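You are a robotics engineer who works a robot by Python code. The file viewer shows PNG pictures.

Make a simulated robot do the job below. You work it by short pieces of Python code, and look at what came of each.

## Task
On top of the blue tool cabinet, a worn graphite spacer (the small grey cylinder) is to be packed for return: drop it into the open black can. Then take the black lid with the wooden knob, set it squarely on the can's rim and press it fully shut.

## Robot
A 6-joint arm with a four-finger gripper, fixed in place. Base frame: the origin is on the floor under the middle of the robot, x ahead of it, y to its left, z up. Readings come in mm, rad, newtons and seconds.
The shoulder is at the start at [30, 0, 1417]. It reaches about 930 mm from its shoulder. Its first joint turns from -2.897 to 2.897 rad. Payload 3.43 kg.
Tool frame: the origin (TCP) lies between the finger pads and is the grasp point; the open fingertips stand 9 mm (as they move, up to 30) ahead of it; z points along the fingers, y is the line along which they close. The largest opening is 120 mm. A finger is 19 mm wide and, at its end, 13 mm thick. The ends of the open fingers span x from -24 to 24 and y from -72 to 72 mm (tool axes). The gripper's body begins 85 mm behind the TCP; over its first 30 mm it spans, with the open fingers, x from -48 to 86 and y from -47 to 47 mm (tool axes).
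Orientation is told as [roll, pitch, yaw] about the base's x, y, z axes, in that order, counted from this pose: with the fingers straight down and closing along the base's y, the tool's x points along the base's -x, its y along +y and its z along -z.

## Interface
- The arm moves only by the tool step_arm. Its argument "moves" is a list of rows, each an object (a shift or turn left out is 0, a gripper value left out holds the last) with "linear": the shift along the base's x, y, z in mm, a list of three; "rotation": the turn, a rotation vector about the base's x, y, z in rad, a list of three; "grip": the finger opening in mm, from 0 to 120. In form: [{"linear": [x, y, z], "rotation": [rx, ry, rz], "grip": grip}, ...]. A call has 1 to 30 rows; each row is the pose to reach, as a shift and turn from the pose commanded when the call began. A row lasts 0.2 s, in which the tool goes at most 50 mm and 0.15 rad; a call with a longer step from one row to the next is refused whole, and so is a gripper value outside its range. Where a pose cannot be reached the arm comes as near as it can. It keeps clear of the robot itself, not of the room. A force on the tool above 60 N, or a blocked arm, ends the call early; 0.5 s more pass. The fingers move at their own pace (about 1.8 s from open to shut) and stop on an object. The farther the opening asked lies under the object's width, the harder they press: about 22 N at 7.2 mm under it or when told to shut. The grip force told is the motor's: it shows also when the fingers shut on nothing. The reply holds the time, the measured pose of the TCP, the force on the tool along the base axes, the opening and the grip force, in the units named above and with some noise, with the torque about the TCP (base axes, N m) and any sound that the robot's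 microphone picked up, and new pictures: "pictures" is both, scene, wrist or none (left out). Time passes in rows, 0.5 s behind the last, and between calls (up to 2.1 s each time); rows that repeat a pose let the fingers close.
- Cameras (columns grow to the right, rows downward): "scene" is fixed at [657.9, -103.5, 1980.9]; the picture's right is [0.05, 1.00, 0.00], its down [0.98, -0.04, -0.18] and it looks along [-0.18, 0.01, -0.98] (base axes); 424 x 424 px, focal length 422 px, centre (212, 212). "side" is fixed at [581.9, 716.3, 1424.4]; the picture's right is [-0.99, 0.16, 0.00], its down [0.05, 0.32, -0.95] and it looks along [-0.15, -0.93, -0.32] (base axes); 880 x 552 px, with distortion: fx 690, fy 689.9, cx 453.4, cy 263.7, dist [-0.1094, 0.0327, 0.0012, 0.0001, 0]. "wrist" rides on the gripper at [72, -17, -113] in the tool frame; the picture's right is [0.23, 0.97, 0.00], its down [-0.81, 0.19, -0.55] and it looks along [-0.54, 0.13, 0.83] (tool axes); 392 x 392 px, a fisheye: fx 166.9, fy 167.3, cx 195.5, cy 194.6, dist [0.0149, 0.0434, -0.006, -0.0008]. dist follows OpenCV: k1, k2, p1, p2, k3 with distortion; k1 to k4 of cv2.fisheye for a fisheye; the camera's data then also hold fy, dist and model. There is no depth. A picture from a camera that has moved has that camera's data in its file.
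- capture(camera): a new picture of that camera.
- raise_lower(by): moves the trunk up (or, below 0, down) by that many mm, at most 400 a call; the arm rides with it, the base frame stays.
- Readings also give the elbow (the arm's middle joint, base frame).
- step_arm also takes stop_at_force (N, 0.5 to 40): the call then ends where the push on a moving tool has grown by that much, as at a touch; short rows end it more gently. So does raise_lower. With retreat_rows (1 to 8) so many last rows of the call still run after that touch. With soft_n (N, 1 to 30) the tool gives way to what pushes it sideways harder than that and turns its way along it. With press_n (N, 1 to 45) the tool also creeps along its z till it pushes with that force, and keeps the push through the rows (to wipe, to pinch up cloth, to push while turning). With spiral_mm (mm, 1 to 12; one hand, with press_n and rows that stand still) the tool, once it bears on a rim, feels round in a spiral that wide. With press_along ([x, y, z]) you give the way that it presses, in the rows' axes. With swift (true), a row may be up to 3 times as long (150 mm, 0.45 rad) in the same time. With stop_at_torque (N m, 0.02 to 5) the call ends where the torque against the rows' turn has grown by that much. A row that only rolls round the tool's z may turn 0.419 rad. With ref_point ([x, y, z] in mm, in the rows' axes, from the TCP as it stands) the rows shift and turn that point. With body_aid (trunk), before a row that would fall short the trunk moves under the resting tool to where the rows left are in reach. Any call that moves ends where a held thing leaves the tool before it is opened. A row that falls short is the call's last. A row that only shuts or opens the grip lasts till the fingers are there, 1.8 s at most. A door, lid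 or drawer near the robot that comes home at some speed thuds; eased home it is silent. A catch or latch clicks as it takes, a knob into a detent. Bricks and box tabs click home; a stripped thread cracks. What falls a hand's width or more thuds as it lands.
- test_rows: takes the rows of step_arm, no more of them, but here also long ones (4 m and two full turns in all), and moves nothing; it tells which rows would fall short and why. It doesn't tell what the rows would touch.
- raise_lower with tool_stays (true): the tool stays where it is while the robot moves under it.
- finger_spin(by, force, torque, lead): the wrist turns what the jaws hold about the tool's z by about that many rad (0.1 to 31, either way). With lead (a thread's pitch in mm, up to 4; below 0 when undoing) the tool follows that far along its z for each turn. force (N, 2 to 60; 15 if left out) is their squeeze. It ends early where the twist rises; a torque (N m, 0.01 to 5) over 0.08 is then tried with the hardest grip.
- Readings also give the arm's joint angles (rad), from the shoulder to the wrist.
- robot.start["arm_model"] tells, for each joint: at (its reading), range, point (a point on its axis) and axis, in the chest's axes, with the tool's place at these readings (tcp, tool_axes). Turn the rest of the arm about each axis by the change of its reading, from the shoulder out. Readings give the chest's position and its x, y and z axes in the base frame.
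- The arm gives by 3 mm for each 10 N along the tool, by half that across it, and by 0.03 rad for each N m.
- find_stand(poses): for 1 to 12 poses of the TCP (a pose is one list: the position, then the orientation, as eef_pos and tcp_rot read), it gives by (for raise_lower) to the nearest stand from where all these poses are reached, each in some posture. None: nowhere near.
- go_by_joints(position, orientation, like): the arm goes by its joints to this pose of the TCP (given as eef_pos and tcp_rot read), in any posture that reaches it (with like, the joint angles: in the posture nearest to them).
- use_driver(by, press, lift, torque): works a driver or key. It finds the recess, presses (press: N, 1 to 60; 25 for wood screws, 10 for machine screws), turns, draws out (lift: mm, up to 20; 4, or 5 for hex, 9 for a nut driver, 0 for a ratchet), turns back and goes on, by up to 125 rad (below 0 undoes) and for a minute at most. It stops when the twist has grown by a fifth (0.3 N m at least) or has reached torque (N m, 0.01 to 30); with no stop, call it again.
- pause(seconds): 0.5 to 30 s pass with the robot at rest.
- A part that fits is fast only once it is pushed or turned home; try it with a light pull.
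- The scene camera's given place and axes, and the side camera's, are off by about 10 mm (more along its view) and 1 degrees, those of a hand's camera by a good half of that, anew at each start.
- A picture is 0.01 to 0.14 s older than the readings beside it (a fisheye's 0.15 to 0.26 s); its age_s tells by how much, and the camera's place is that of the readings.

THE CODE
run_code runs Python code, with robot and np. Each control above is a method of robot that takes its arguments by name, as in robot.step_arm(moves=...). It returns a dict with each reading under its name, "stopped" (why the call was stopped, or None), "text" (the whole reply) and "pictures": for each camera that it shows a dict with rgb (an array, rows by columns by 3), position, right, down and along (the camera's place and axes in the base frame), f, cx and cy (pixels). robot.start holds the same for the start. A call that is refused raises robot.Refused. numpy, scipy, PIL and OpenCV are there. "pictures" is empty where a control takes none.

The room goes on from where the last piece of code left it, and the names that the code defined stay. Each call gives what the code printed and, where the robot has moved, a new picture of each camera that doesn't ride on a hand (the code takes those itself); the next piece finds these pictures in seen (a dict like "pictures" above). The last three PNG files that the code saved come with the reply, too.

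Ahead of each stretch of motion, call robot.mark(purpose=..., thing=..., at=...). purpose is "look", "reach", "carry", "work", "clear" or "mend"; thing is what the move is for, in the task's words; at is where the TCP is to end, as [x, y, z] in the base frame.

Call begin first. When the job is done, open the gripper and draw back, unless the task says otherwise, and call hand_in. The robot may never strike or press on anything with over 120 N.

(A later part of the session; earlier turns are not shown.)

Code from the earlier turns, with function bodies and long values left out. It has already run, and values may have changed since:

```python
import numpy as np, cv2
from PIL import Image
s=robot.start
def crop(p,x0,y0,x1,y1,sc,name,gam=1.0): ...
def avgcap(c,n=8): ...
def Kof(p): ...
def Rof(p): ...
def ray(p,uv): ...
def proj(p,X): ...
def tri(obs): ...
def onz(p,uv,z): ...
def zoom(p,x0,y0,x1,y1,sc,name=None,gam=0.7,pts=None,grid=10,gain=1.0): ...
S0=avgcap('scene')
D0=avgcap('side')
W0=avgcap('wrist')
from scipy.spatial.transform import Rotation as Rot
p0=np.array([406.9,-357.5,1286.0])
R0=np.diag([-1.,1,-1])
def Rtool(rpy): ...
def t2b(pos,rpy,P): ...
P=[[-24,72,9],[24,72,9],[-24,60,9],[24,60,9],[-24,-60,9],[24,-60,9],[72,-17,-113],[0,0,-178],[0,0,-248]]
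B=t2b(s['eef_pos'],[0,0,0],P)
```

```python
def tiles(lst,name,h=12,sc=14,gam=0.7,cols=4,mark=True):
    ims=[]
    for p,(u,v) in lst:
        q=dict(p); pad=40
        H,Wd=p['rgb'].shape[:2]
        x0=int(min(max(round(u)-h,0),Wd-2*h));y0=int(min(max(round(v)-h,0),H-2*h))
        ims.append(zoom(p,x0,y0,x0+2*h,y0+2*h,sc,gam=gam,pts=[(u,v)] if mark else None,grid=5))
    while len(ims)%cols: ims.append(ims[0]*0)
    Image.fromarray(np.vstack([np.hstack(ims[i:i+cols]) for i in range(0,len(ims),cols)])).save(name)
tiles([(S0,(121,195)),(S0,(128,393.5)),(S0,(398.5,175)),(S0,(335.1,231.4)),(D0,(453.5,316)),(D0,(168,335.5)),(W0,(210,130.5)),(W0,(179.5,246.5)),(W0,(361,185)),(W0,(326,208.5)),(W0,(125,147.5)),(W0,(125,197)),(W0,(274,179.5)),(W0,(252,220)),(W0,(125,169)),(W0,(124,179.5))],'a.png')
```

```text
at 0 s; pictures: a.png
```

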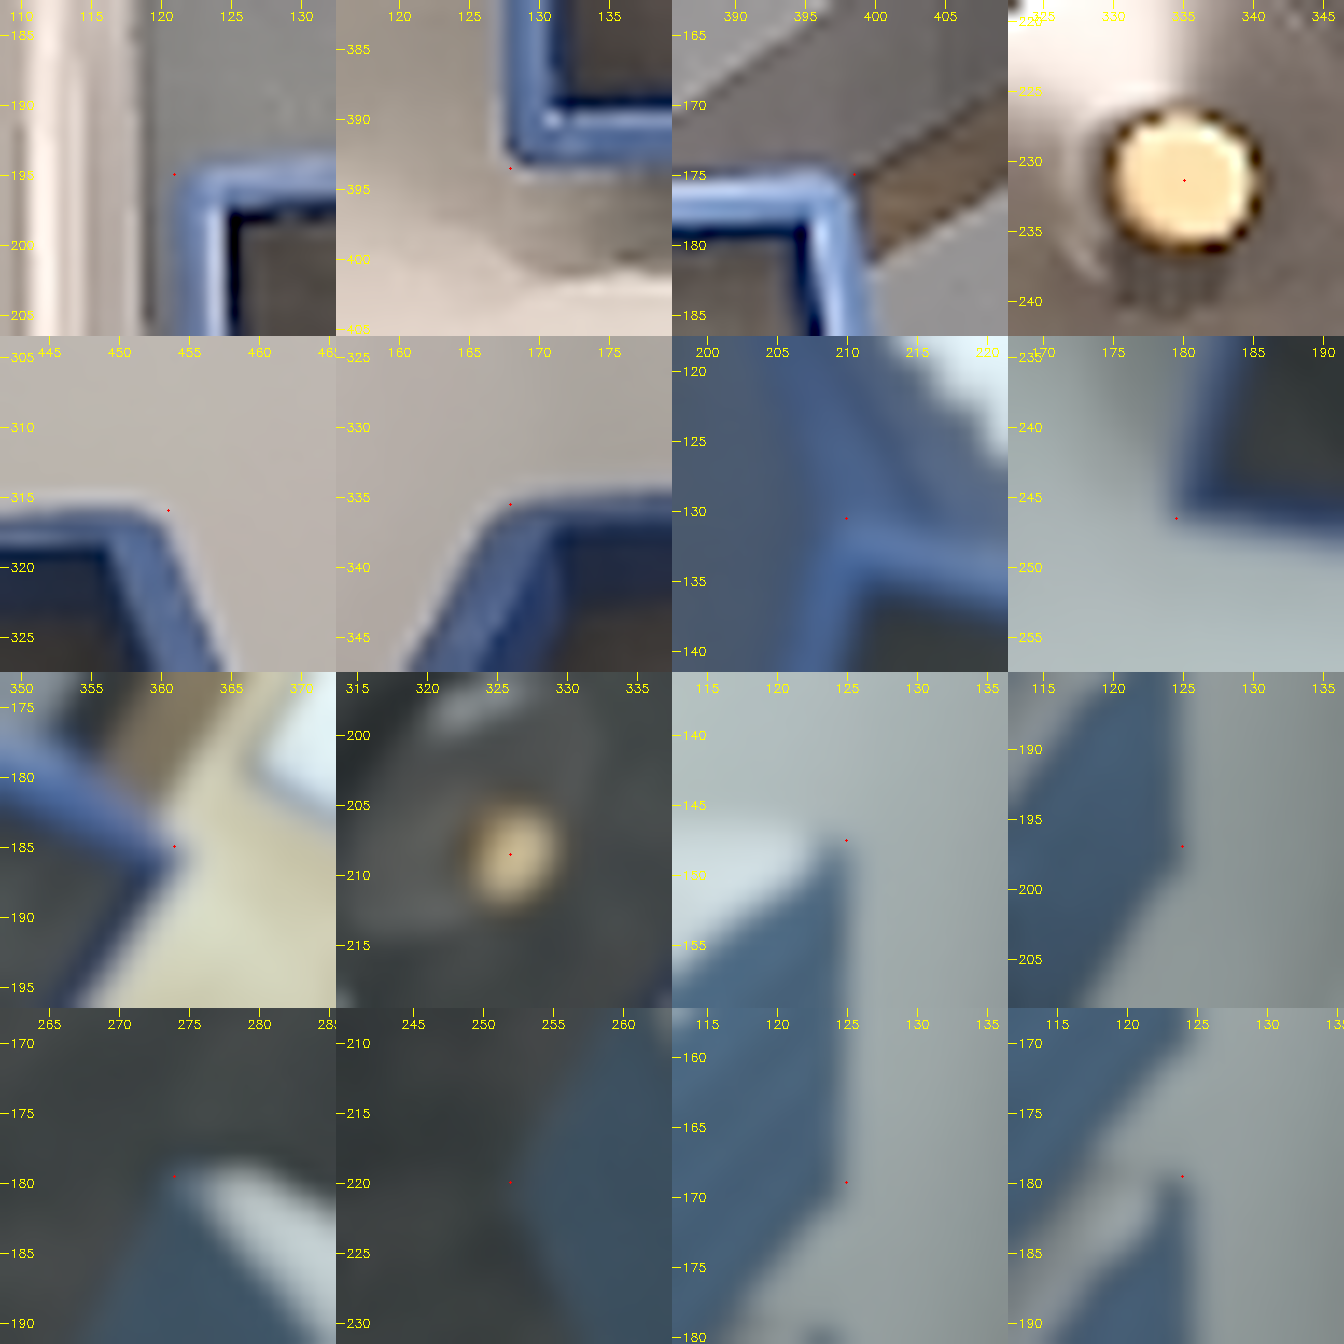

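```python
from scipy.optimize import least_squares
ws=s['pictures']['wrist']
Rt=Rtool(s['tcp_rot']); CAM_T=Rt.T@(ws['position']-s['eef_pos']); CAM_R=Rof(ws)@Rt
print(CAM_T,CAM_R, W0['position'])
def corr(p,d):
    q=dict(p);R=Rof(p); q['position']=p['position']+R.T@d[:3]
    R2=Rot.from_rotvec(d[3:]).as_matrix()@R; q['right'],q['down'],q['along']=R2; return q
WT=dict(ws); WT['position']=CAM_T; WT['right'],WT['down'],WT['along']=CAM_R   # wrist cam in tool frame
views={'S':(S0,0),'D':(D0,1),'W0':(W0,2),'WT':(WT,2)}
st=[406.9,-357.3,1286.2]
known=[('WT',[24,-60,9],(125.2,147.0),.7),('WT',[-24,-60,9],(124.9,198.3),.7),('WT',[24,60,9],(273.3,178.5),.7),('WT',[-24,60,9],(251.7,220),.7),('WT',[5,-60,9],(124.8,170.3),.7),('WT',[-5,-60,9],(124.5,179.5),1),
 ('D',t2b(st,[0,0,0],[-24,62,9])[0],(445,131),1),('D',t2b(st,[0,0,0],[24,62,9])[0],(477.5,130.3),1),('D',t2b(st,[0,0,0],[-24,-60,9])[0],(434,120),1),('D',t2b(st,[0,0,0],[24,-60,9])[0],(462.3,119.3),1),
 ('S',t2b(st,[0,0,0],[-24,-60,9])[0],(25,165.3),1),('S',t2b(st,[0,0,0],[-24,60,9])[0],(95.8,160.8),1)]
pts={'c1':[('S',(121.3,194.5),.7),('D',(452.6,315.6),.7),('W0',(209,130.3),1)],
     'c2':[('S',(127.9,393.7),.7),('D',(166.4,335.5),.7),('W0',(179,246.7),.7)],
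     'c3':[('S',(398.2,174.6),.7),('W0',(362.2,185.2),.7)],
     'knob':[('S',(335.0,231.4),.4),('D',(398.6,501.4),.5),('W0',(325.7,208.5),.7)],
     'sp':[('S',(172.8,334.4),.4),('D',(234.4,351.1),.4)]}
X0={'c1':[417,-313,976],'c2':[873,-307,972],'c3':[410,360,975],'knob':[543,186,1010],'sp':[752,-196,995],'can':[667,-190,1048]}
rim={'S':[(152,297),(153.2,289),(160.7,280),(165.3,277.4),(171,276),(186,281.5),(190,286.5),(192,294),(191.8,298),(182,313),(177.5,315),(170,316),(164,315),(159.3,312),(155.5,308)],
     'D':[(261,318.5),(263.5,322),(269.5,324.8),(275,325.8),(284,326.6),(293,326),(303,324),(308,322.4),(315.7,319),(319.7,315),(320.6,311.5),(314,305.2),(297,302.6),(278,304.9),(273,306.8),(265,312)]}
rimsig={'S':.6,'D':.5}
def circ(c,r,n=72):
    a=np.linspace(0,2*np.pi,n,endpoint=False); return np.array(c)+np.c_[r*np.cos(a),r*np.sin(a),0*a]
def circres(p,uv,c,r):
    uv=np.array(uv,float);Q=proj(p,circ(c,r,360))
    i=np.argmin(((uv[:,None]-Q[None])**2).sum(2),1)
    t=Q[(i+1)%360]-Q[i-1];t/=np.linalg.norm(t,axis=1)[:,None];e=uv-Q[i]
    return e[:,0]*t[:,1]-e[:,1]*t[:,0]
extra=[]
def BA(verbose=True):
    global V,XX,DD,RC
    names=list(X0); wv=[k for k in views if views[k][1]==2 and k!='WT']
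    def unpack(x):
        D=x[:18].reshape(3,6)*[1,1,1,.001,.001,.001]; X={n:x[19+3*i:22+3*i] for i,n in enumerate(names)}
        E=x[19+3*len(names):].reshape(-1,6)
        V={k:corr(p,D[j]+(E[wv.index(k)]*[1,1,1,.001,.001,.001] if k in wv else 0)) for k,(p,j) in views.items()}
        return D,X,x[18],V,E
    def f(x,pr=False):
        D,X,rc,V,E=unpack(x)
        r=[D[0]/[7,7,12,.012,.012,.012],D[1]/[7,7,12,.012,.012,.012],D[2]/[4,4,7,.007,.007,.007],(E/[.4,.4,.4,2,2,2]).ravel()]
        for v,P,uv,sg in known:
            e=proj(V[v],P)[0]-uv; r.append(e/sg)
            if pr: print(v,np.round(P),e.round(1))
        for n,ob in pts.items():
            for v,uv,sg in ob:
                e=proj(V[v],X[n])[0]-uv; r.append(e/sg)
                if pr: print(n,v,e.round(1))
        for v,uv in rim.items():
            e=circres(V[v],uv,X['can'],rc); r.append(e/rimsig[v])
            if pr: print('rim',v,e.round(1))
        r.append(np.array([X['c1'][2]-X['c2'][2],X['c1'][2]-X['c3'][2],(X['c2']-X['c1'])@(X['c3']-X['c1'])/670])/.5)
        for g in extra: r.append(np.atleast_1d(g(V,X,rc)))
        return np.concatenate(r)
    x0=np.r_[np.zeros(18),44,np.concatenate([X0[n] for n in names]),np.zeros(6*len(wv))].astype(float)
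    def jac(x):
        J=[]
        for i in range(len(x)):
            d=np.zeros(len(x));d[i]=.02;J.append((f(x+d)-f(x-d))/.04)
        return np.array(J).T
    o=least_squares(f,x0,jac=jac,max_nfev=25)
    sd=np.sqrt(np.diag(np.linalg.inv(o.jac.T@o.jac)))
    DD,XX,RC,V,E=unpack(o.x)
    if verbose: f(o.x,True)
    print('cost',o.cost,'rc',RC.round(2),sd[18].round(2));print(DD.round(4))
    for i,n in enumerate(names): print(n,XX[n].round(1),sd[19+3*i:22+3*i].round(1))
np.set_printoptions(suppress=True,linewidth=160)
BA()
```

```text
[  71.02485825  -16.23700247 -112.30996955] [[ 0.23002575  0.97317274 -0.00479301]
 [-0.80925558  0.18854092 -0.55637913]
 [-0.54054932  0.1318603   0.83091473]] [ 336.2 -372.8 1398.3]
WT [ 24 -60   9] [ 0.3 -0.1]
WT [-24 -60   9] [0.1 0.2]
WT [24 60  9] [-0.  -0.1]
WT [-24  60   9] [-0.5  0.6]
WT [  5 -60   9] [-0.  -0.9]
WT [ -5 -60   9] [0.2 0.7]
D [ 431. -295. 1277.] [-0.  -0.2]
D [ 383. -295. 1277.] [-0.7 -0.4]
D [ 431. -417. 1277.] [0.2 0.3]
D [ 383. -417. 1277.] [0.6 0.2]
S [ 431. -417. 1277.] [0.1 0.1]
S [ 431. -297. 1277.] [-0.4 -0.1]
c1 S [ 0.1 -0.5]
c1 D [-0.3  0.3]
c1 W0 [-0.2  0.3]
c2 S [0.1 0.3]
c2 D [ 0.3 -0.1]
c2 W0 [-0.2  0.2]
c3 S [-0.1  0.1]
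c3 W0 [ 0.3 -0.1]
knob S [0.  0.2]
knob D [ 0.1 -0. ]
knob W0 [-0.1 -0.1]
sp S [0.  0.2]
sp D [ 0.1 -0. ]
rim S [-0.3 -0.4  0.2  0.1 -0.  -0.2 -0.6 -0.5 -0.4  0.   0.1 -0.  -0.5 -0.3 -0.4]
rim D [ 0.3  0.1 -0.   0.1 -0.1 -0.   0.1  0.2 -0.1  0.2  0.4  0.1 -0.1 -0.3  0.   1. ]
cost 13.398314142069061 rc 42.48 0.39
[[-4.5521  1.5782 10.1963  0.0054  0.0029 -0.0222]
 [ 4.0033 -0.9568 -3.2019  0.0075  0.0021 -0.0066]
 [-1.9735 -2.5313  6.5024  0.0044  0.0024 -0.0065]]
c1 [ 418.3 -319.9  967.8] [1.4 2.  3. ]
c2 [ 878.4 -318.3  967.8] [4.  2.7 3. ]
c3 [416.  356.8 967.8] [3.2 6.7 3. ]
knob [548.3 178.  998.1] [2.4 4.6 3.1]
sp [ 754.9 -209.9  984. ] [3.  2.5 2.9]
can [ 668.5 -202.1 1039.5] [2.3 2.1 2.3]
at 0 s; pictures: none, as the robot has not moved
```

```python
from scipy.spatial.transform import Slerp
cmd_p=np.array([406.9,-357.3,1286.2]); cmd_R=Rot.identity(); cmd_g=120.
def mkrows(P,rpy=None,grip=None,via=None,vmax=40,wmax=.12,nmin=2):
    P=np.array(P,float); Rg=cmd_R if rpy is None else Rot.from_euler('xyz',rpy)
    ctrl=np.array([cmd_p]+[np.array(v,float) for v in (via or [])]+[P])
    t=np.linspace(0,1,400);from scipy.special import comb
    n=len(ctrl)-1; C=sum(comb(n,i)*((1-t)**(n-i)*t**i)[:,None]*ctrl[i] for i in range(n+1))
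    L=np.r_[0,np.cumsum(np.linalg.norm(np.diff(C,axis=0),axis=1))]+t*1e-6
    rv=(Rg*cmd_R.inv()).as_rotvec()
    N=int(max(nmin,np.ceil(1.5*L[-1]/vmax),np.ceil(1.5*np.linalg.norm(rv)/wmax)));assert N<=30,N
    rows=[]
    for k in range(1,N+1):
        u=k/N;u=3*u*u-2*u**3
        q=np.array([np.interp(u*L[-1],L,C[:,i]) for i in range(3)])
        row={'linear':(q-cmd_p).round(3).tolist(),'rotation':(rv*u).round(5).tolist()}
        if grip is not None: row['grip']=float(grip)
        rows.append(row)
    return rows,P,Rg
def go(P,rpy=None,grip=None,via=None,vmax=40,wmax=.12,nmin=2,test=True,**kw):
    global cmd_p,cmd_R,last
    rows,P,Rg=mkrows(P,rpy,grip,via,vmax,wmax,nmin)
    if test:
        t=robot.test_rows(moves=rows)['text']
        if 'every row is in reach' not in t: print('NOT RUN',t); return None
    last=robot.step_arm(moves=rows,**kw); cmd_p,cmd_R=P,Rg
    if last['stopped']: cmd_p=np.array(last['eef_pos']); print('STOPPED',last['stopped'])
    print(last['text']); return last
RPY1=[0,-np.radians(22),np.radians(-8)]
G1=np.array([755,-210,976])-Rtool(RPY1)@[15,0,22]; print(G1)
pre=G1+[0,0,85]
robot.mark(purpose='reach',thing='graphite spacer',at=G1.round(1).tolist())
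r=robot.raise_lower(by=-115); print(r['text'])
cmd_p=cmd_p+[0,0,-115]
if not r['stopped']:
    go(pre,RPY1,grip=48,via=[[640,-255,1165],[755,-212,1150]],vmax=45)
    W1=avgcap('wrist'); zoom(W1,0,0,392,392,3,'w.png',grid=20)
```

```text
[ 760.61126762 -210.78861224 1002.0171437 ]
clock: 2.0
eef_pos: [407.3, -358.2, 1172.3]
tcp_rot: [-0.003, 0.002, 0.0]
force: [0.3, -0.4, 0.7]
wrist_torque: [-0.02, 0.0, 0.02]
width: 119.7
grasp_force: 0.1
joint angles: [0.759, 0.597, 0.0, 1.574, 0.0, 0.969, -0.759]
elbow: [195.4, -154.7, 1573.3]
trunk travel left (down, up): [-213.0, 227.0]
chest position: [0.6, 0.7, 1302.2]
chest axes: [[1.0, 0.0, -0.0001], [0.0, 1.0, 0.0001], [0.0001, -0.0001, 1.0]]
clock: 5.3
eef_pos: [761.2, -210.9, 1086.9]
tcp_rot: [0.002, -0.385, -0.14]
force: [0.3, 0.5, -0.9]
wrist_torque: [0.0, -0.01, 0.02]
width: 48.1
grasp_force: 0.1
joint angles: [0.302, 1.241, 0.0, 0.641, 0.082, 0.881, -0.201]
elbow: [361.5, -103.0, 1382.7]
joints allow a turn about the tool's z of: [3.142, -2.793]
trunk travel left (down, up): [-213.0, 227.0]
chest position: [0.4, 0.8, 1302.1]
chest axes: [[1.0, 0.0, 0.0001], [0.0, 1.0, 0.0], [-0.0001, 0.0, 1.0]]
at 5 s; pictures: scene, side, w.png
```

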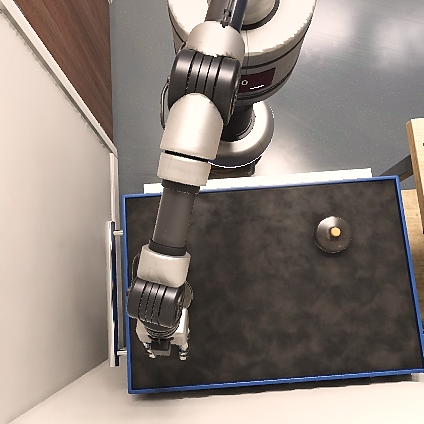

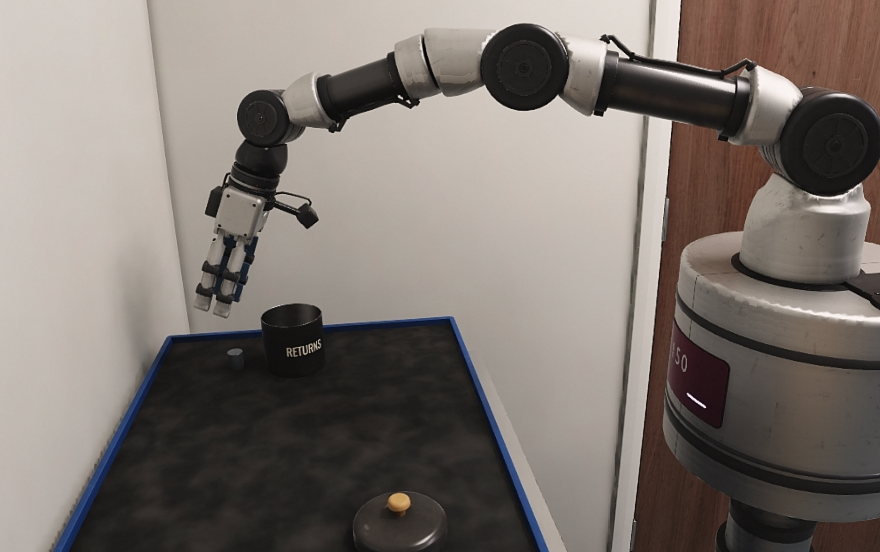

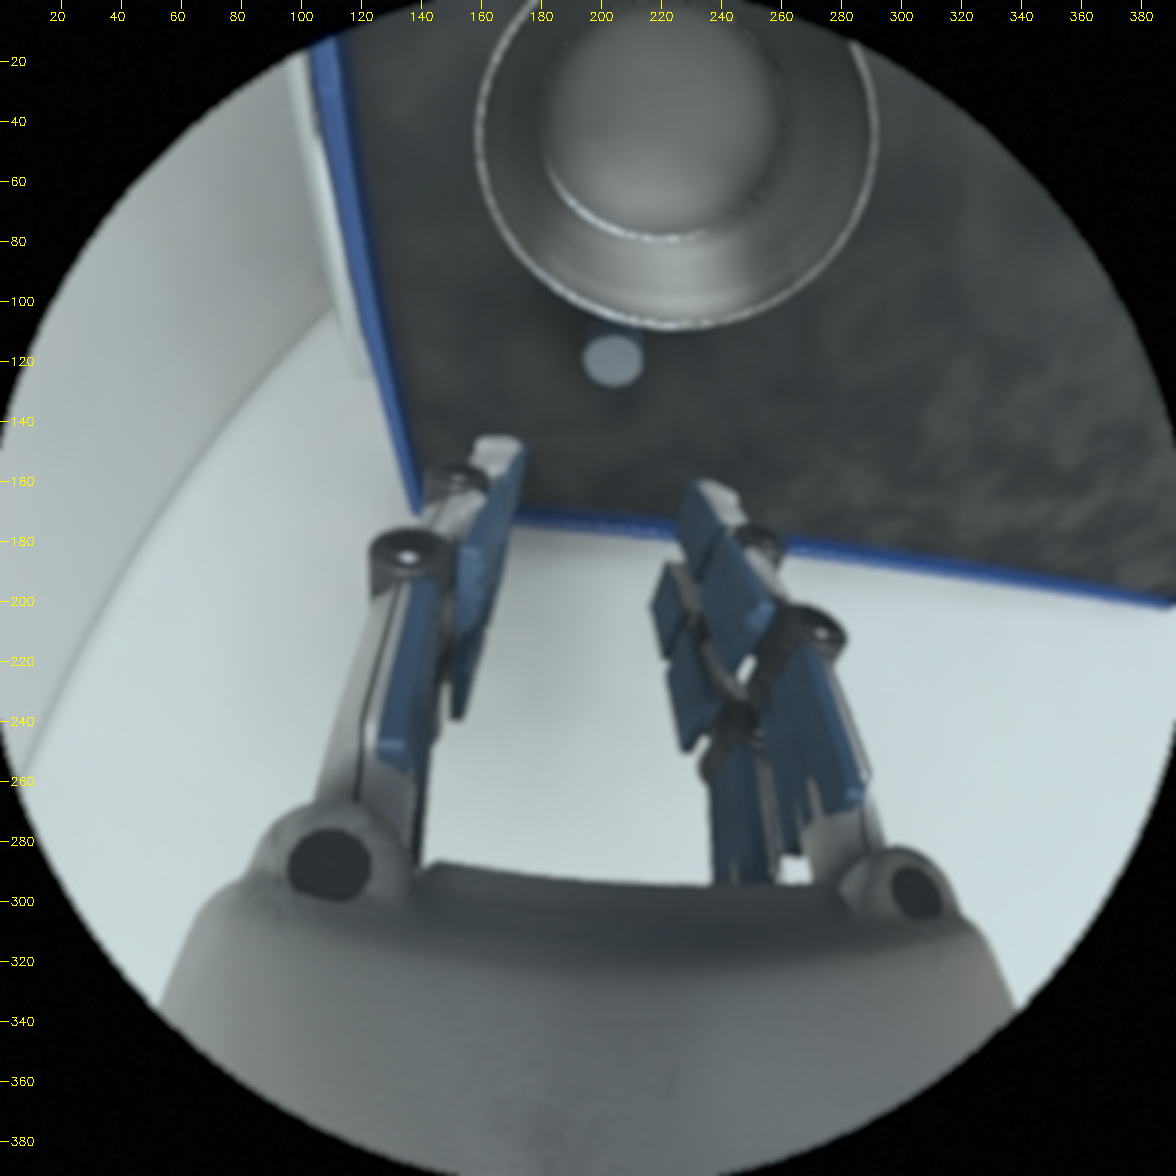

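```python
from scipy.ndimage import map_coordinates, gaussian_filter
D1=avgcap('side'); S1=avgcap('scene'); pose1=(np.array([761.0,-210.9,1087.0]),[0.001,-0.3845,-0.14])
def ridge(p,Q,half=5,minc=12):
    g=gaussian_filter(p['rgbf'].mean(2),.5); out=[];n=len(Q)
    for i in range(n):
        t=Q[(i+1)%n]-Q[i-1];t/=np.linalg.norm(t);nn=np.array([t[1],-t[0]])
        if p.get('model')=='fisheye' and np.hypot(*(Q[i]-[195.5,195]))>188: continue
        d=np.arange(-half,half+.01,.1);L=Q[i]+d[:,None]*nn
        v=np.mean([map_coordinates(g,[(L+k*t)[:,1],(L+k*t)[:,0]],order=3) for k in(-1,0,1)],0)
        rr=v[20:-20]-.5*(v[:-40]+v[40:]);j=np.argmax(rr)
        if rr[j]>minc and 0<j<len(rr)-1: out.append(L[j+20])
    return np.array(out)
w1=corr(W1,DD[2]); print(proj(w1,XX['sp']),proj(w1,XX['c2']))
Q=proj(w1,circ(XX['can'],RC,48)); rp=ridge(W1,Q,8)
zoom(W1,130,0,310,220,6,'w.png',pts=np.vstack([rp]),grid=10)
B=t2b(*pose1,[[24,24,28],[-24,24,28],[24,-24,28],[5,24,28]]); print(proj(V['D'],B), proj(V['WT'],[[24,24,28],[24,-24,28],[-24,24,28]]))
zoom(D1,175,180,335,380,6,'a.png',pts=proj(V['D'],B))
```

```text
[[205.53574843 119.80356658]] [[138.89584256 171.49212684]]
[[227.99512261 314.45114317]
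 [194.80617657 302.71422815]
 [237.4966677  301.28201163]
 [214.87095058 309.81748892]] [[229.87349677 159.08001745]
 [175.01800999 146.99792717]
 [214.47809164 202.68633036]]
at 5 s; pictures: w.png, a.png
```

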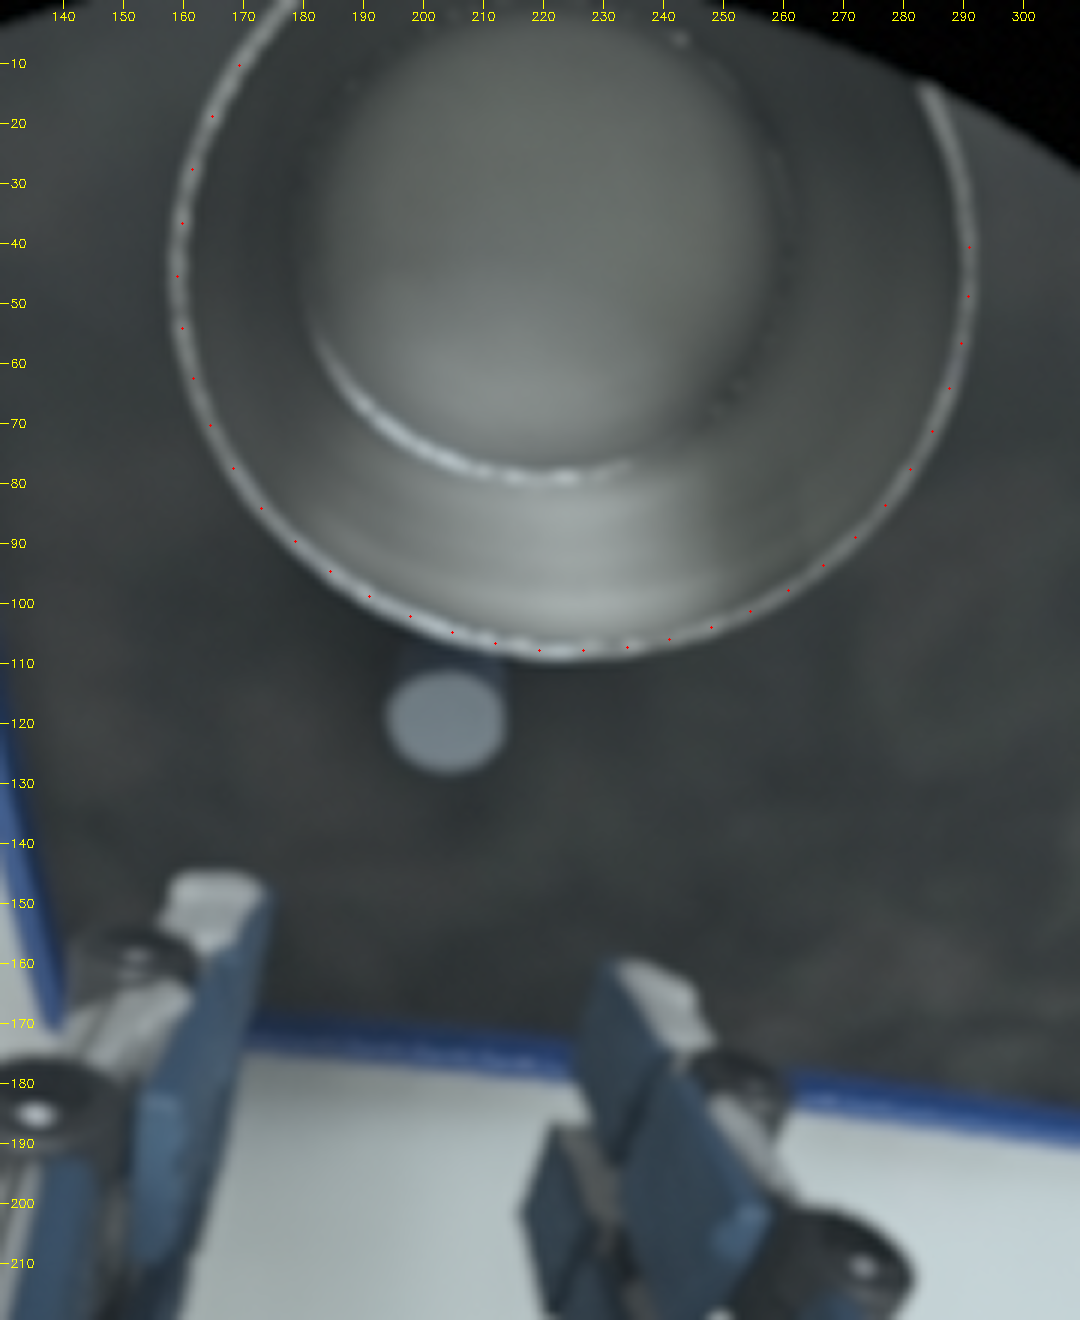

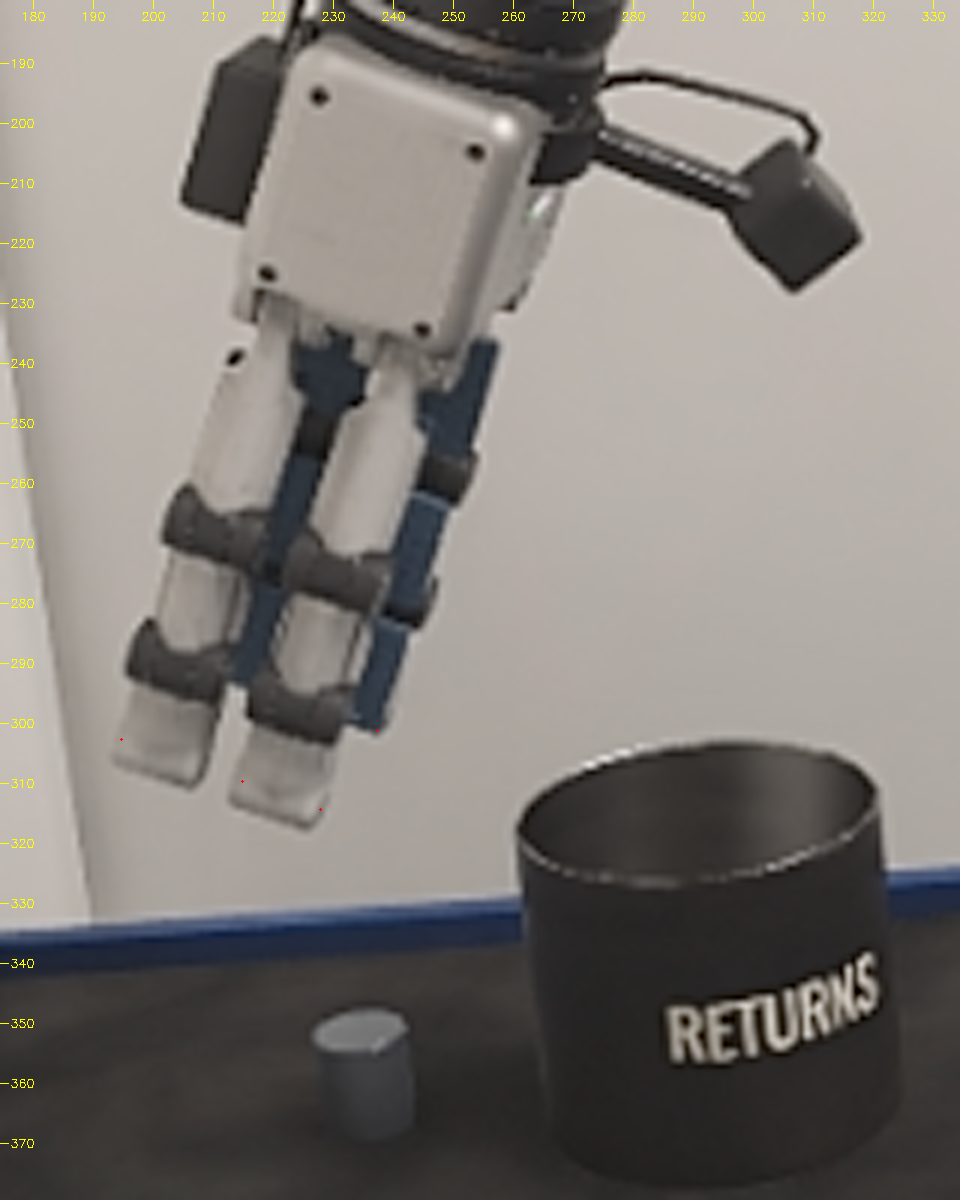

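```python
views['W1']=(W1,2); rim['W1']=rp; rimsig['W1']=.5
pts['sp'].append(('W1',(203.8,119.7),.4))
X0['scrA']=[18,40,-145];X0['scrB']=[18,40,-103];X0['tip48']=[24,24,28]
scr=[('D',(st,[0,0,0]),[(446.3,25.6),(470.1,25.5),(446.5,55),(470.1,54.9)]),('D',pose1,[(227.6,195.5),(253.8,204.7),(219,225),(244.9,234.4)]),('S',(st,[0,0,0]),[(52.6,124.3),(52.8,100.5),None,(63,113)])]
def g_scr(V,X,rc):
    P=np.array([X['scrA']*[-1,1,1],X['scrA'],X['scrB']*[-1,1,1],X['scrB']]);r=list((X['scrA']-X['scrB'])[:2]/.1)
    for v,ps,uvs in scr:
        Q=proj(V[v],t2b(*ps,P))
        for q,uv in zip(Q,uvs):
            if uv is not None: r+=list((q-uv)/.6)
    return r
def g_tip(V,X,rc):
    T=X['tip48'];r=[(T[0]-24)/.5,(T[1]-24)/1]
    r+=list(((proj(V['WT'],[T,T*[1,-1,1],T*[-1,1,1]])-[(230.6,159.2),(175,148),(215.8,202)])/.7).ravel())
    r+=list((proj(V['D'],t2b(*pose1,T*[1,-1,1]))[0]-(238.3,301.8))/.8)
    return r
extra[:]=[g_scr,g_tip]
BA(); print(np.round(g_scr(V,XX,RC),1),np.round(g_tip(V,XX,RC),1))
for z in (958,960,962,964):
    print(z,proj(V['D'],circ([*XX['can'][:2],z],RC+.7))[:,1].max(),proj(V['D'],circ([*XX['sp'][:2],z],11))[:,1].max())
print(onz(V['W1'],[(193.8,119.5),(213.7,120)],XX['sp'][2]))
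```

```text
WT [ 24 -60   9] [0.6 0.1]
WT [-24 -60   9] [0.4 0.3]
WT [24 60  9] [-0.  -0.2]
WT [-24  60   9] [-0.4  0.6]
WT [  5 -60   9] [ 0.3 -0.8]
WT [ -5 -60   9] [0.6 0.8]
D [ 431. -295. 1277.] [-0.1 -0.5]
D [ 383. -295. 1277.] [-0.8 -0.8]
D [ 431. -417. 1277.] [0.1 0.1]
D [ 383. -417. 1277.] [ 0.4 -0. ]
S [ 431. -417. 1277.] [0.4 0.2]
S [ 431. -297. 1277.] [-0.2 -0.1]
c1 S [ 0.2 -0.6]
c1 D [-0.3  0.3]
c1 W0 [-0.4  0.4]
c2 S [0.1 0.3]
c2 D [ 0.3 -0. ]
c2 W0 [-0.3  0.3]
c3 S [-0.1 -0. ]
c3 W0 [ 0.3 -0. ]
knob S [0.1 0. ]
knob D [ 0. -0.]
knob W0 [-0.2 -0.2]
sp S [0.  0.2]
sp D [0.1 0. ]
sp W1 [0. 0.]
rim S [-0.3 -0.4  0.1  0.  -0.1 -0.4 -0.7 -0.6 -0.5 -0.   0.1 -0.1 -0.5 -0.3 -0.4]
rim D [ 0.3  0.  -0.1  0.1 -0.1 -0.   0.1  0.2 -0.1  0.1  0.2 -0.1 -0.2 -0.4 -0.1  0.8]
rim W1 [-0.3  0.1  0.1  0.2  0.2  0.2  0.3  0.3  0.3  0.1  0.1 -0.  -0.1 -0.1 -0.2 -0.4  0.2  0.3  0.2  0.3 -0.   0.  -0.1 -0.2 -0.2 -0.3 -0.1 -0.  -0.1 -0.  -0.1
 -0.1]
cost 21.068476761920614 rc 42.41 0.2
[[-3.4294  1.0063 10.8076  0.0068  0.0054 -0.0244]
 [ 2.9709  1.0939 -3.674   0.0062  0.0012 -0.0077]
 [-1.7419 -2.1549  6.1718  0.0017  0.005  -0.0076]]
c1 [ 418.2 -321.3  966.6] [1.1 1.5 1.5]
c2 [ 879.1 -320.7  966.5] [1.3 1.5 1.5]
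c3 [417.4 355.1 966.6] [2.1 2.9 1.5]
knob [549.  176.8 995.9] [1.3 1.4 1.6]
sp [ 755.5 -211.9  982.6] [0.7 0.8 1. ]
can [ 669.  -203.9 1038.1] [0.5 0.6 0.7]
scrA [  17.5   43.7 -141. ] [0.3 1.4 0.8]
scrB [ 17.5  43.7 -99. ] [0.3 1.4 0.8]
tip48 [23.7 24.5 28.5] [0.3 0.4 0.9]
[-0.   0.1  0.1 -0.  -0.  -0.1  0.2  0.2  0.  -0.2  0.4 -0.1  0.2  0.5  0.2  0.  -0.1 -0.1 -0.   0.3 -0.4 -0.1  0.6 -0.3] [-0.5  0.5 -0.5  0.1 -0.6 -1.2 -0.9  0.4 -1.1 -0.9]
958 378.6922200365429 369.77796458193797
960 377.43208082167394 368.5480394013797
962 376.17001621370065 367.3163187991765
964 374.90602446146755 366.08280131802735
[[ 756.62228749 -223.65889353  982.61768082]
 [ 754.37369116 -200.35442767  982.61768082]]
at 5 s; pictures: none, as the robot has not moved
```

```python
G1=np.array([755.5,-211.9,974.5])-Rtool(RPY1)@[14.5,0,22]; print(G1)
robot.mark(purpose='reach',thing='graphite spacer',at=G1.round(1).tolist())
r=go(G1,grip=38,vmax=22)
if r and not r['stopped'] and np.linalg.norm(r['force'])<4:
    r=robot.step_arm(moves=[{'grip':17.5}]); print(r['text'])
D2=avgcap('side',4); zoom(D2,175,220,335,390,6,'a.png')
W2=avgcap('wrist',4); zoom(W2,0,0,392,392,3,'w.png',grid=20)
```

```text
[ 760.65218734 -212.62409271 1000.32984041]
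clock: 6.9
eef_pos: [760.3, -213.1, 1000.6]
tcp_rot: [0.002, -0.385, -0.14]
force: [-0.5, -0.5, -0.3]
wrist_torque: [-0.01, -0.02, -0.03]
width: 38.3
grasp_force: 0.2
joint angles: [0.304, 1.396, 0.0, 0.588, 0.091, 0.78, -0.216]
elbow: [371.2, -106.5, 1325.1]
joints allow a turn about the tool's z of: [3.142, -2.793]
trunk travel left (down, up): [-213.0, 227.0]
chest position: [0.5, 0.8, 1302.1]
chest axes: [[1.0, 0.0, 0.0], [0.0, 1.0, 0.0], [0.0, 0.0, 1.0]]
clock: 8.1
eef_pos: [760.4, -212.9, 1000.7]
tcp_rot: [0.002, -0.385, -0.14]
force: [-0.3, -0.4, 0.3]
mean force: [0.01, 0.06, -0.21]
wrist_torque: [-0.02, 0.02, 0.0]
width: 21.8
grasp_force: 10.4
joint angles: [0.304, 1.396, 0.0, 0.588, 0.091, 0.778, -0.216]
elbow: [369.3, -107.5, 1327.5]
joints allow a turn about the tool's z of: [3.142, -2.793]
trunk travel left (down, up): [-213.0, 227.0]
chest position: [0.5, 0.8, 1302.1]
chest axes: [[1.0, 0.0, 0.0], [0.0, 1.0, 0.0], [0.0, 0.0, 1.0]]
at 8 s; pictures: scene, side, a.png, w.png
```

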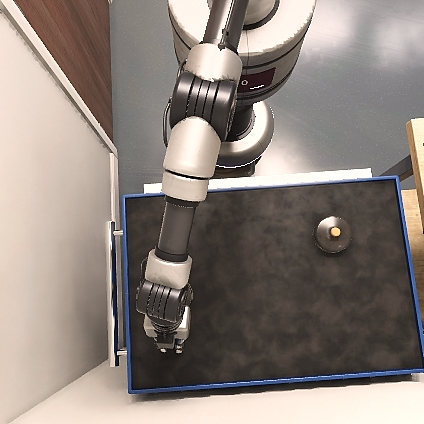

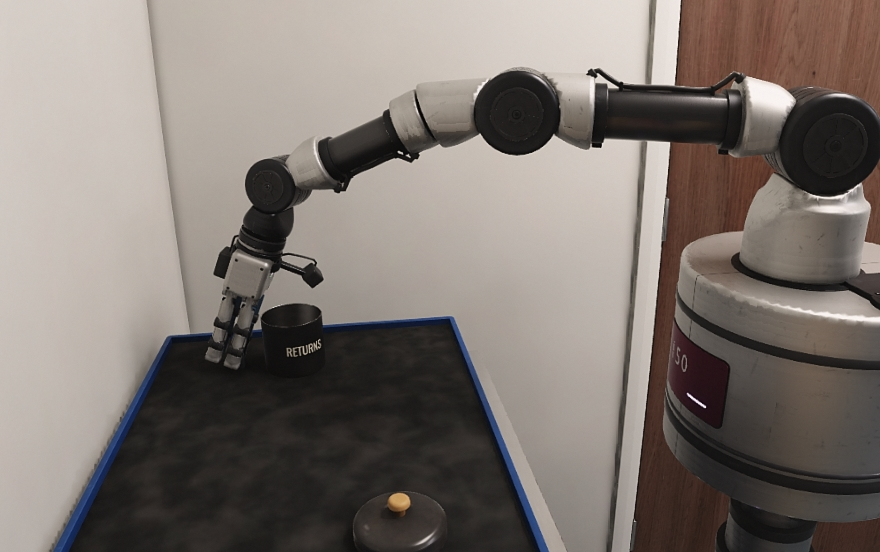

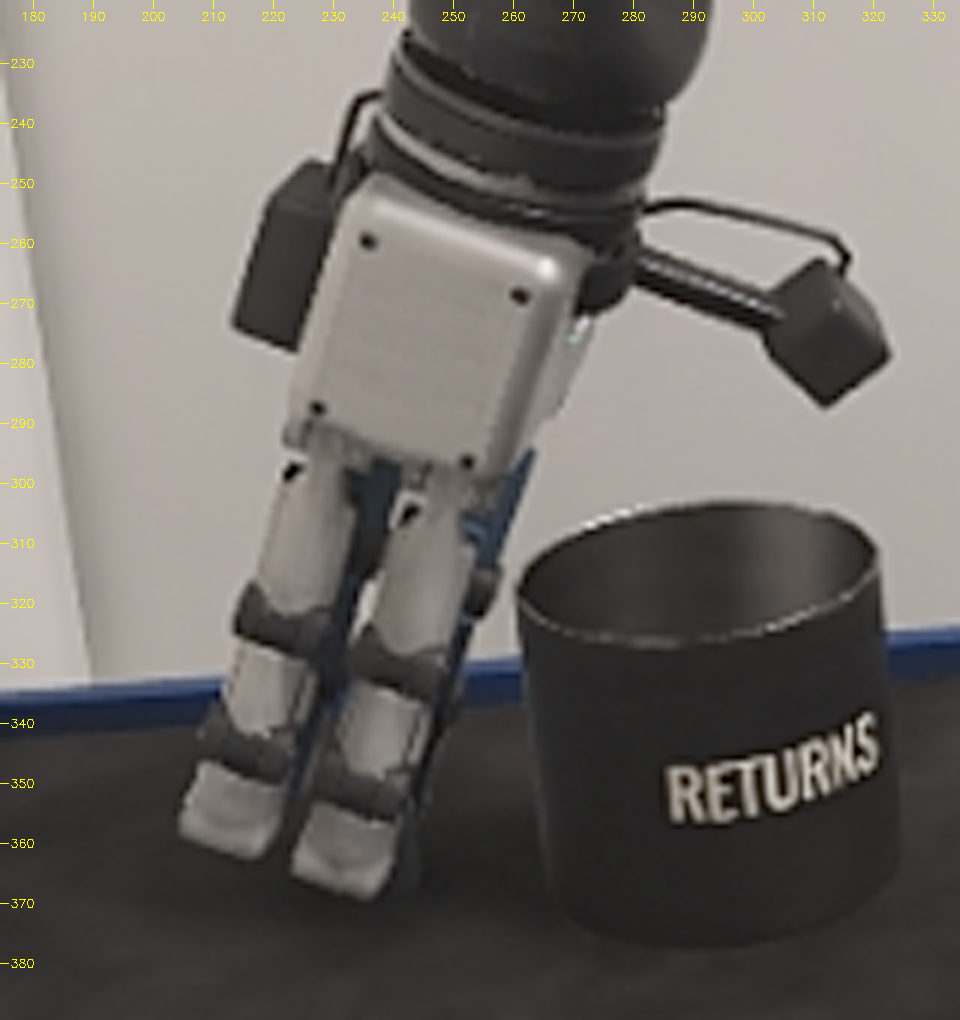

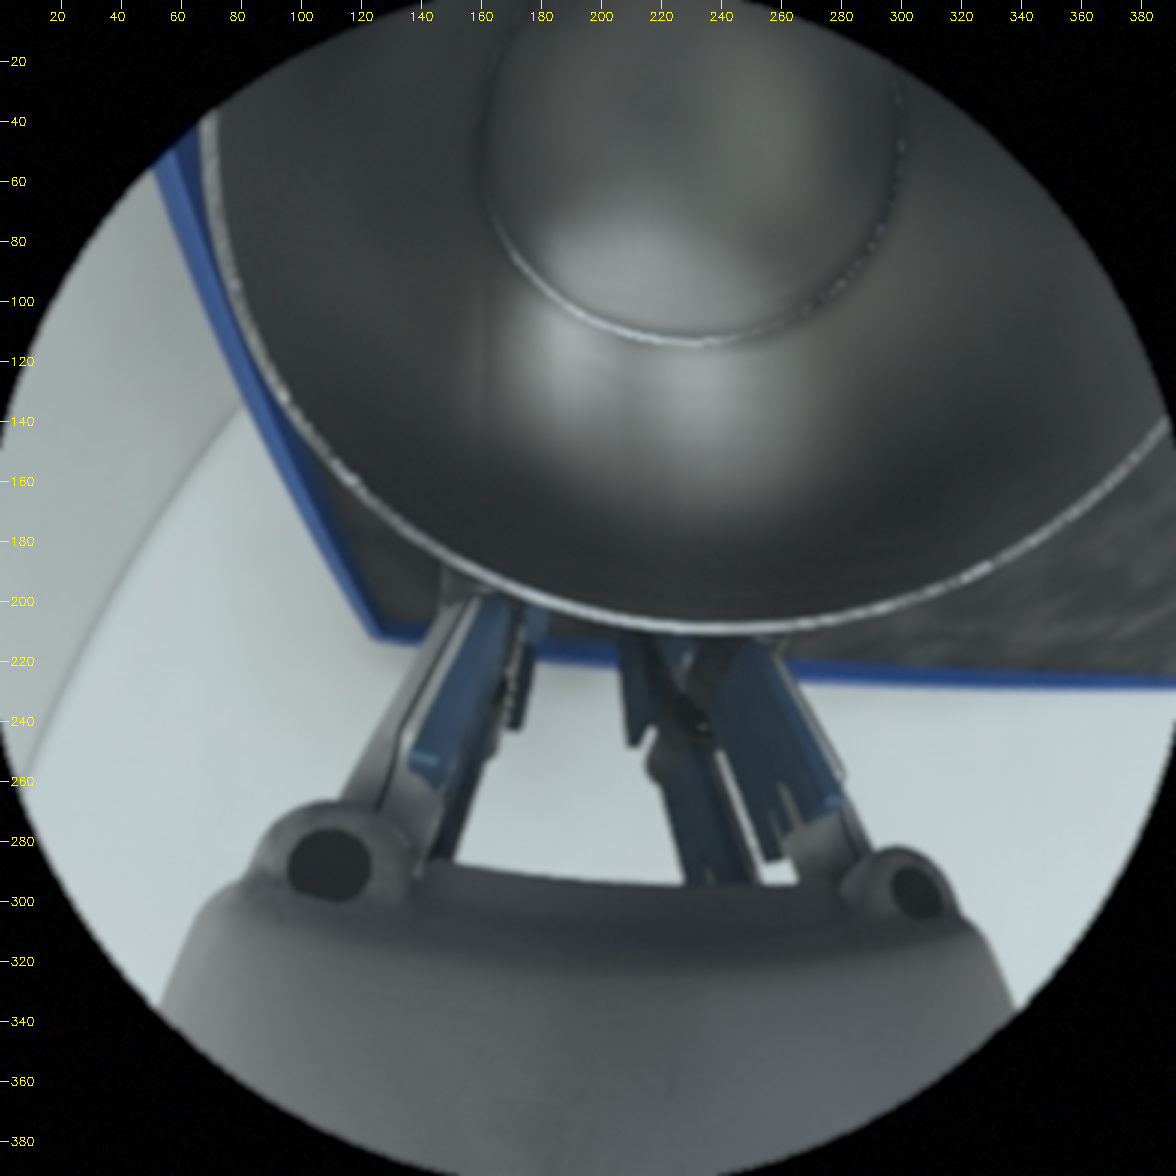

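```python
pose2=(np.array([760.4,-212.9,1000.6]),[0.002,-0.385,-0.14])
w2=corr(W2,DD[2]); rp2=ridge(W2,proj(w2,circ(XX['can'],RC,48)),10)
views['W2']=(W2,2); rim['W2']=rp2; rimsig['W2']=.8
pts['c2'].append(('W2',(124.5,213),1.0))
scr.append(('D',pose2,[(235.7,259.6),(261.1,268.7),(227.4,287.5),(252.4,296.5)]))
BA(False); print(circres(V['W2'],rp2,XX['can'],RC).round(1))
def box(x,y,z,n=7):
    return np.array(np.meshgrid(np.linspace(*x,n),np.linspace(*y,n),np.linspace(*z,n))).reshape(3,-1).T
def hand(w):
    h=w/2;P=[box((5,24),(h,h+13),(10,30)),box((3,26),(h,h+16),(1,15)),box((5,24),(h,h+18),(-28,5)),box((3,26),(h+3,h+20),(-36,-20)),box((5,24),(h+3,42),(-85,-36))]
    P=np.vstack(P);return np.vstack([P*[a,b,1] for a in(1,-1) for b in(1,-1)])
def canclr(B):
    c=XX['can'];rr=np.hypot(B[:,0]-c[0],B[:,1]-c[1])
    return np.hypot(rr-RC,np.maximum(B[:,2]-c[2],0)).min()-.7
print('now',canclr(t2b(*pose2,hand(22))))
for z in (1058,1060,1062,1064,1066):
    print(z,[(x,round(canclr(t2b([x,-203.9-(x+5-669)*.14,z],RPY1,hand(31))),1)) for x in range(662,684,3)])
```

```text
cost 28.44884165451121 rc 42.14 0.17
[[-5.9072  0.7594 11.3679  0.0069  0.0026 -0.0249]
 [ 1.618   0.5465 -1.9368  0.006   0.0001 -0.008 ]
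 [-1.8288 -2.3366  6.5223  0.0034  0.0047 -0.0079]]
c1 [ 418.4 -320.7  967.7] [1.  1.4 1.2]
c2 [ 878.1 -320.3  967.7] [1.3 1.3 1.2]
c3 [417.9 355.2 967.7] [2.  2.8 1.3]
knob [549.4 176.6 997.3] [1.2 1.3 1.6]
sp [ 754.9 -211.6  983.8] [0.6 0.6 0.9]
can [ 668.7 -203.7 1039.1] [0.4 0.5 0.6]
scrA [  17.5   43.3 -141.1] [0.2 1.4 0.8]
scrB [ 17.5  43.3 -99.2] [0.2 1.4 0.8]
tip48 [23.7 24.4 28. ] [0.3 0.4 0.9]
[ 0.3  0.3  0.4  0.1  0.3  0.1  0.1 -0.1 -0.1 -0.2  0.  -0.8 -0.6 -0.3  0.1 -0.1 -0.3 -0.2 -0.1  0.3 -0.  -0.1  0.1  0.1  0.1  0.2  0.1]
now 8.509082945274793
1058 [(662, np.float64(-0.6)), (665, np.float64(-0.5)), (668, np.float64(-0.5)), (671, np.float64(-0.6)), (674, np.float64(-0.7)), (677, np.float64(-0.7)), (680, np.float64(-0.6)), (683, np.float64(-0.7))]
1060 [(662, np.float64(-0.1)), (665, np.float64(1.4)), (668, np.float64(0.2)), (671, np.float64(-0.6)), (674, np.float64(-0.7)), (677, np.float64(-0.7)), (680, np.float64(-0.6)), (683, np.float64(-0.7))]
1062 [(662, np.float64(0.5)), (665, np.float64(2.1)), (668, np.float64(2.1)), (671, np.float64(1.0)), (674, np.float64(-0.2)), (677, np.float64(-0.7)), (680, np.float64(-0.6)), (683, np.float64(-0.6))]
1064 [(662, np.float64(1.0)), (665, np.float64(2.5)), (668, np.float64(3.6)), (671, np.float64(2.6)), (674, np.float64(1.8)), (677, np.float64(0.6)), (680, np.float64(-0.5)), (683, np.float64(-0.5))]
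1066 [(662, np.float64(2.7)), (665, np.float64(3.7)), (668, np.float64(4.9)), (671, np.float64(4.3)), (674, np.float64(3.2)), (677, np.float64(2.2)), (680, np.float64(1.4)), (683, np.float64(0.3))]
at 8 s; pictures: none, as the robot has not moved
```

```python
spB=np.vstack([circ([*XX['sp'][:2],z],11.5,16) for z in(960,972,984)]); spT=(spB-pose2[0])@Rtool(pose2[1])
REL=np.array([668,-204.2,1067.]); via=[[764,-213,1090],[760,-212,1125],[668,-204,1125],[668,-204,1100]]
rows,_,_=mkrows(REL,via=via,vmax=28)
cl=[round(canclr(t2b(cmd_p+r_['linear'],RPY1,np.vstack([hand(22),spT]))),1) for r_ in rows]; print(cl)
if min(cl)>4:
    robot.mark(purpose='carry',thing='graphite spacer',at=REL.tolist())
    go(REL,via=via,vmax=28)
    D3=avgcap('side',4); zoom(D3,215,180,395,390,5,'a.png')
    W3=avgcap('wrist',4); zoom(W3,0,0,392,392,3,'w.png',grid=20)
```

```text
[np.float64(9.9), np.float64(13.3), np.float64(18.7), np.float64(25.5), np.float64(25.7), np.float64(21.4), np.float64(29.1), np.float64(31.0), np.float64(27.5), np.float64(15.9), np.float64(11.3), np.float64(7.9)]
clock: 10.9
eef_pos: [667.8, -204.6, 1066.3]
tcp_rot: [0.002, -0.382, -0.14]
force: [-0.2, -0.7, -0.8]
wrist_torque: [0.0, 0.0, 0.0]
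width: 21.8
grasp_force: 10.7
joint angles: [0.339, 0.941, 0.0, 1.34, 0.159, 0.49, -0.325]
elbow: [321.8, -102.0, 1481.5]
joints allow a turn about the tool's z of: [3.316, -2.618]
trunk travel left (down, up): [-213.0, 227.0]
chest position: [0.6, 0.7, 1302.1]
chest axes: [[1.0, 0.0, -0.0001], [0.0, 1.0, 0.0001], [0.0001, -0.0001, 1.0]]
at 11 s; pictures: scene, side, a.png, w.png
```

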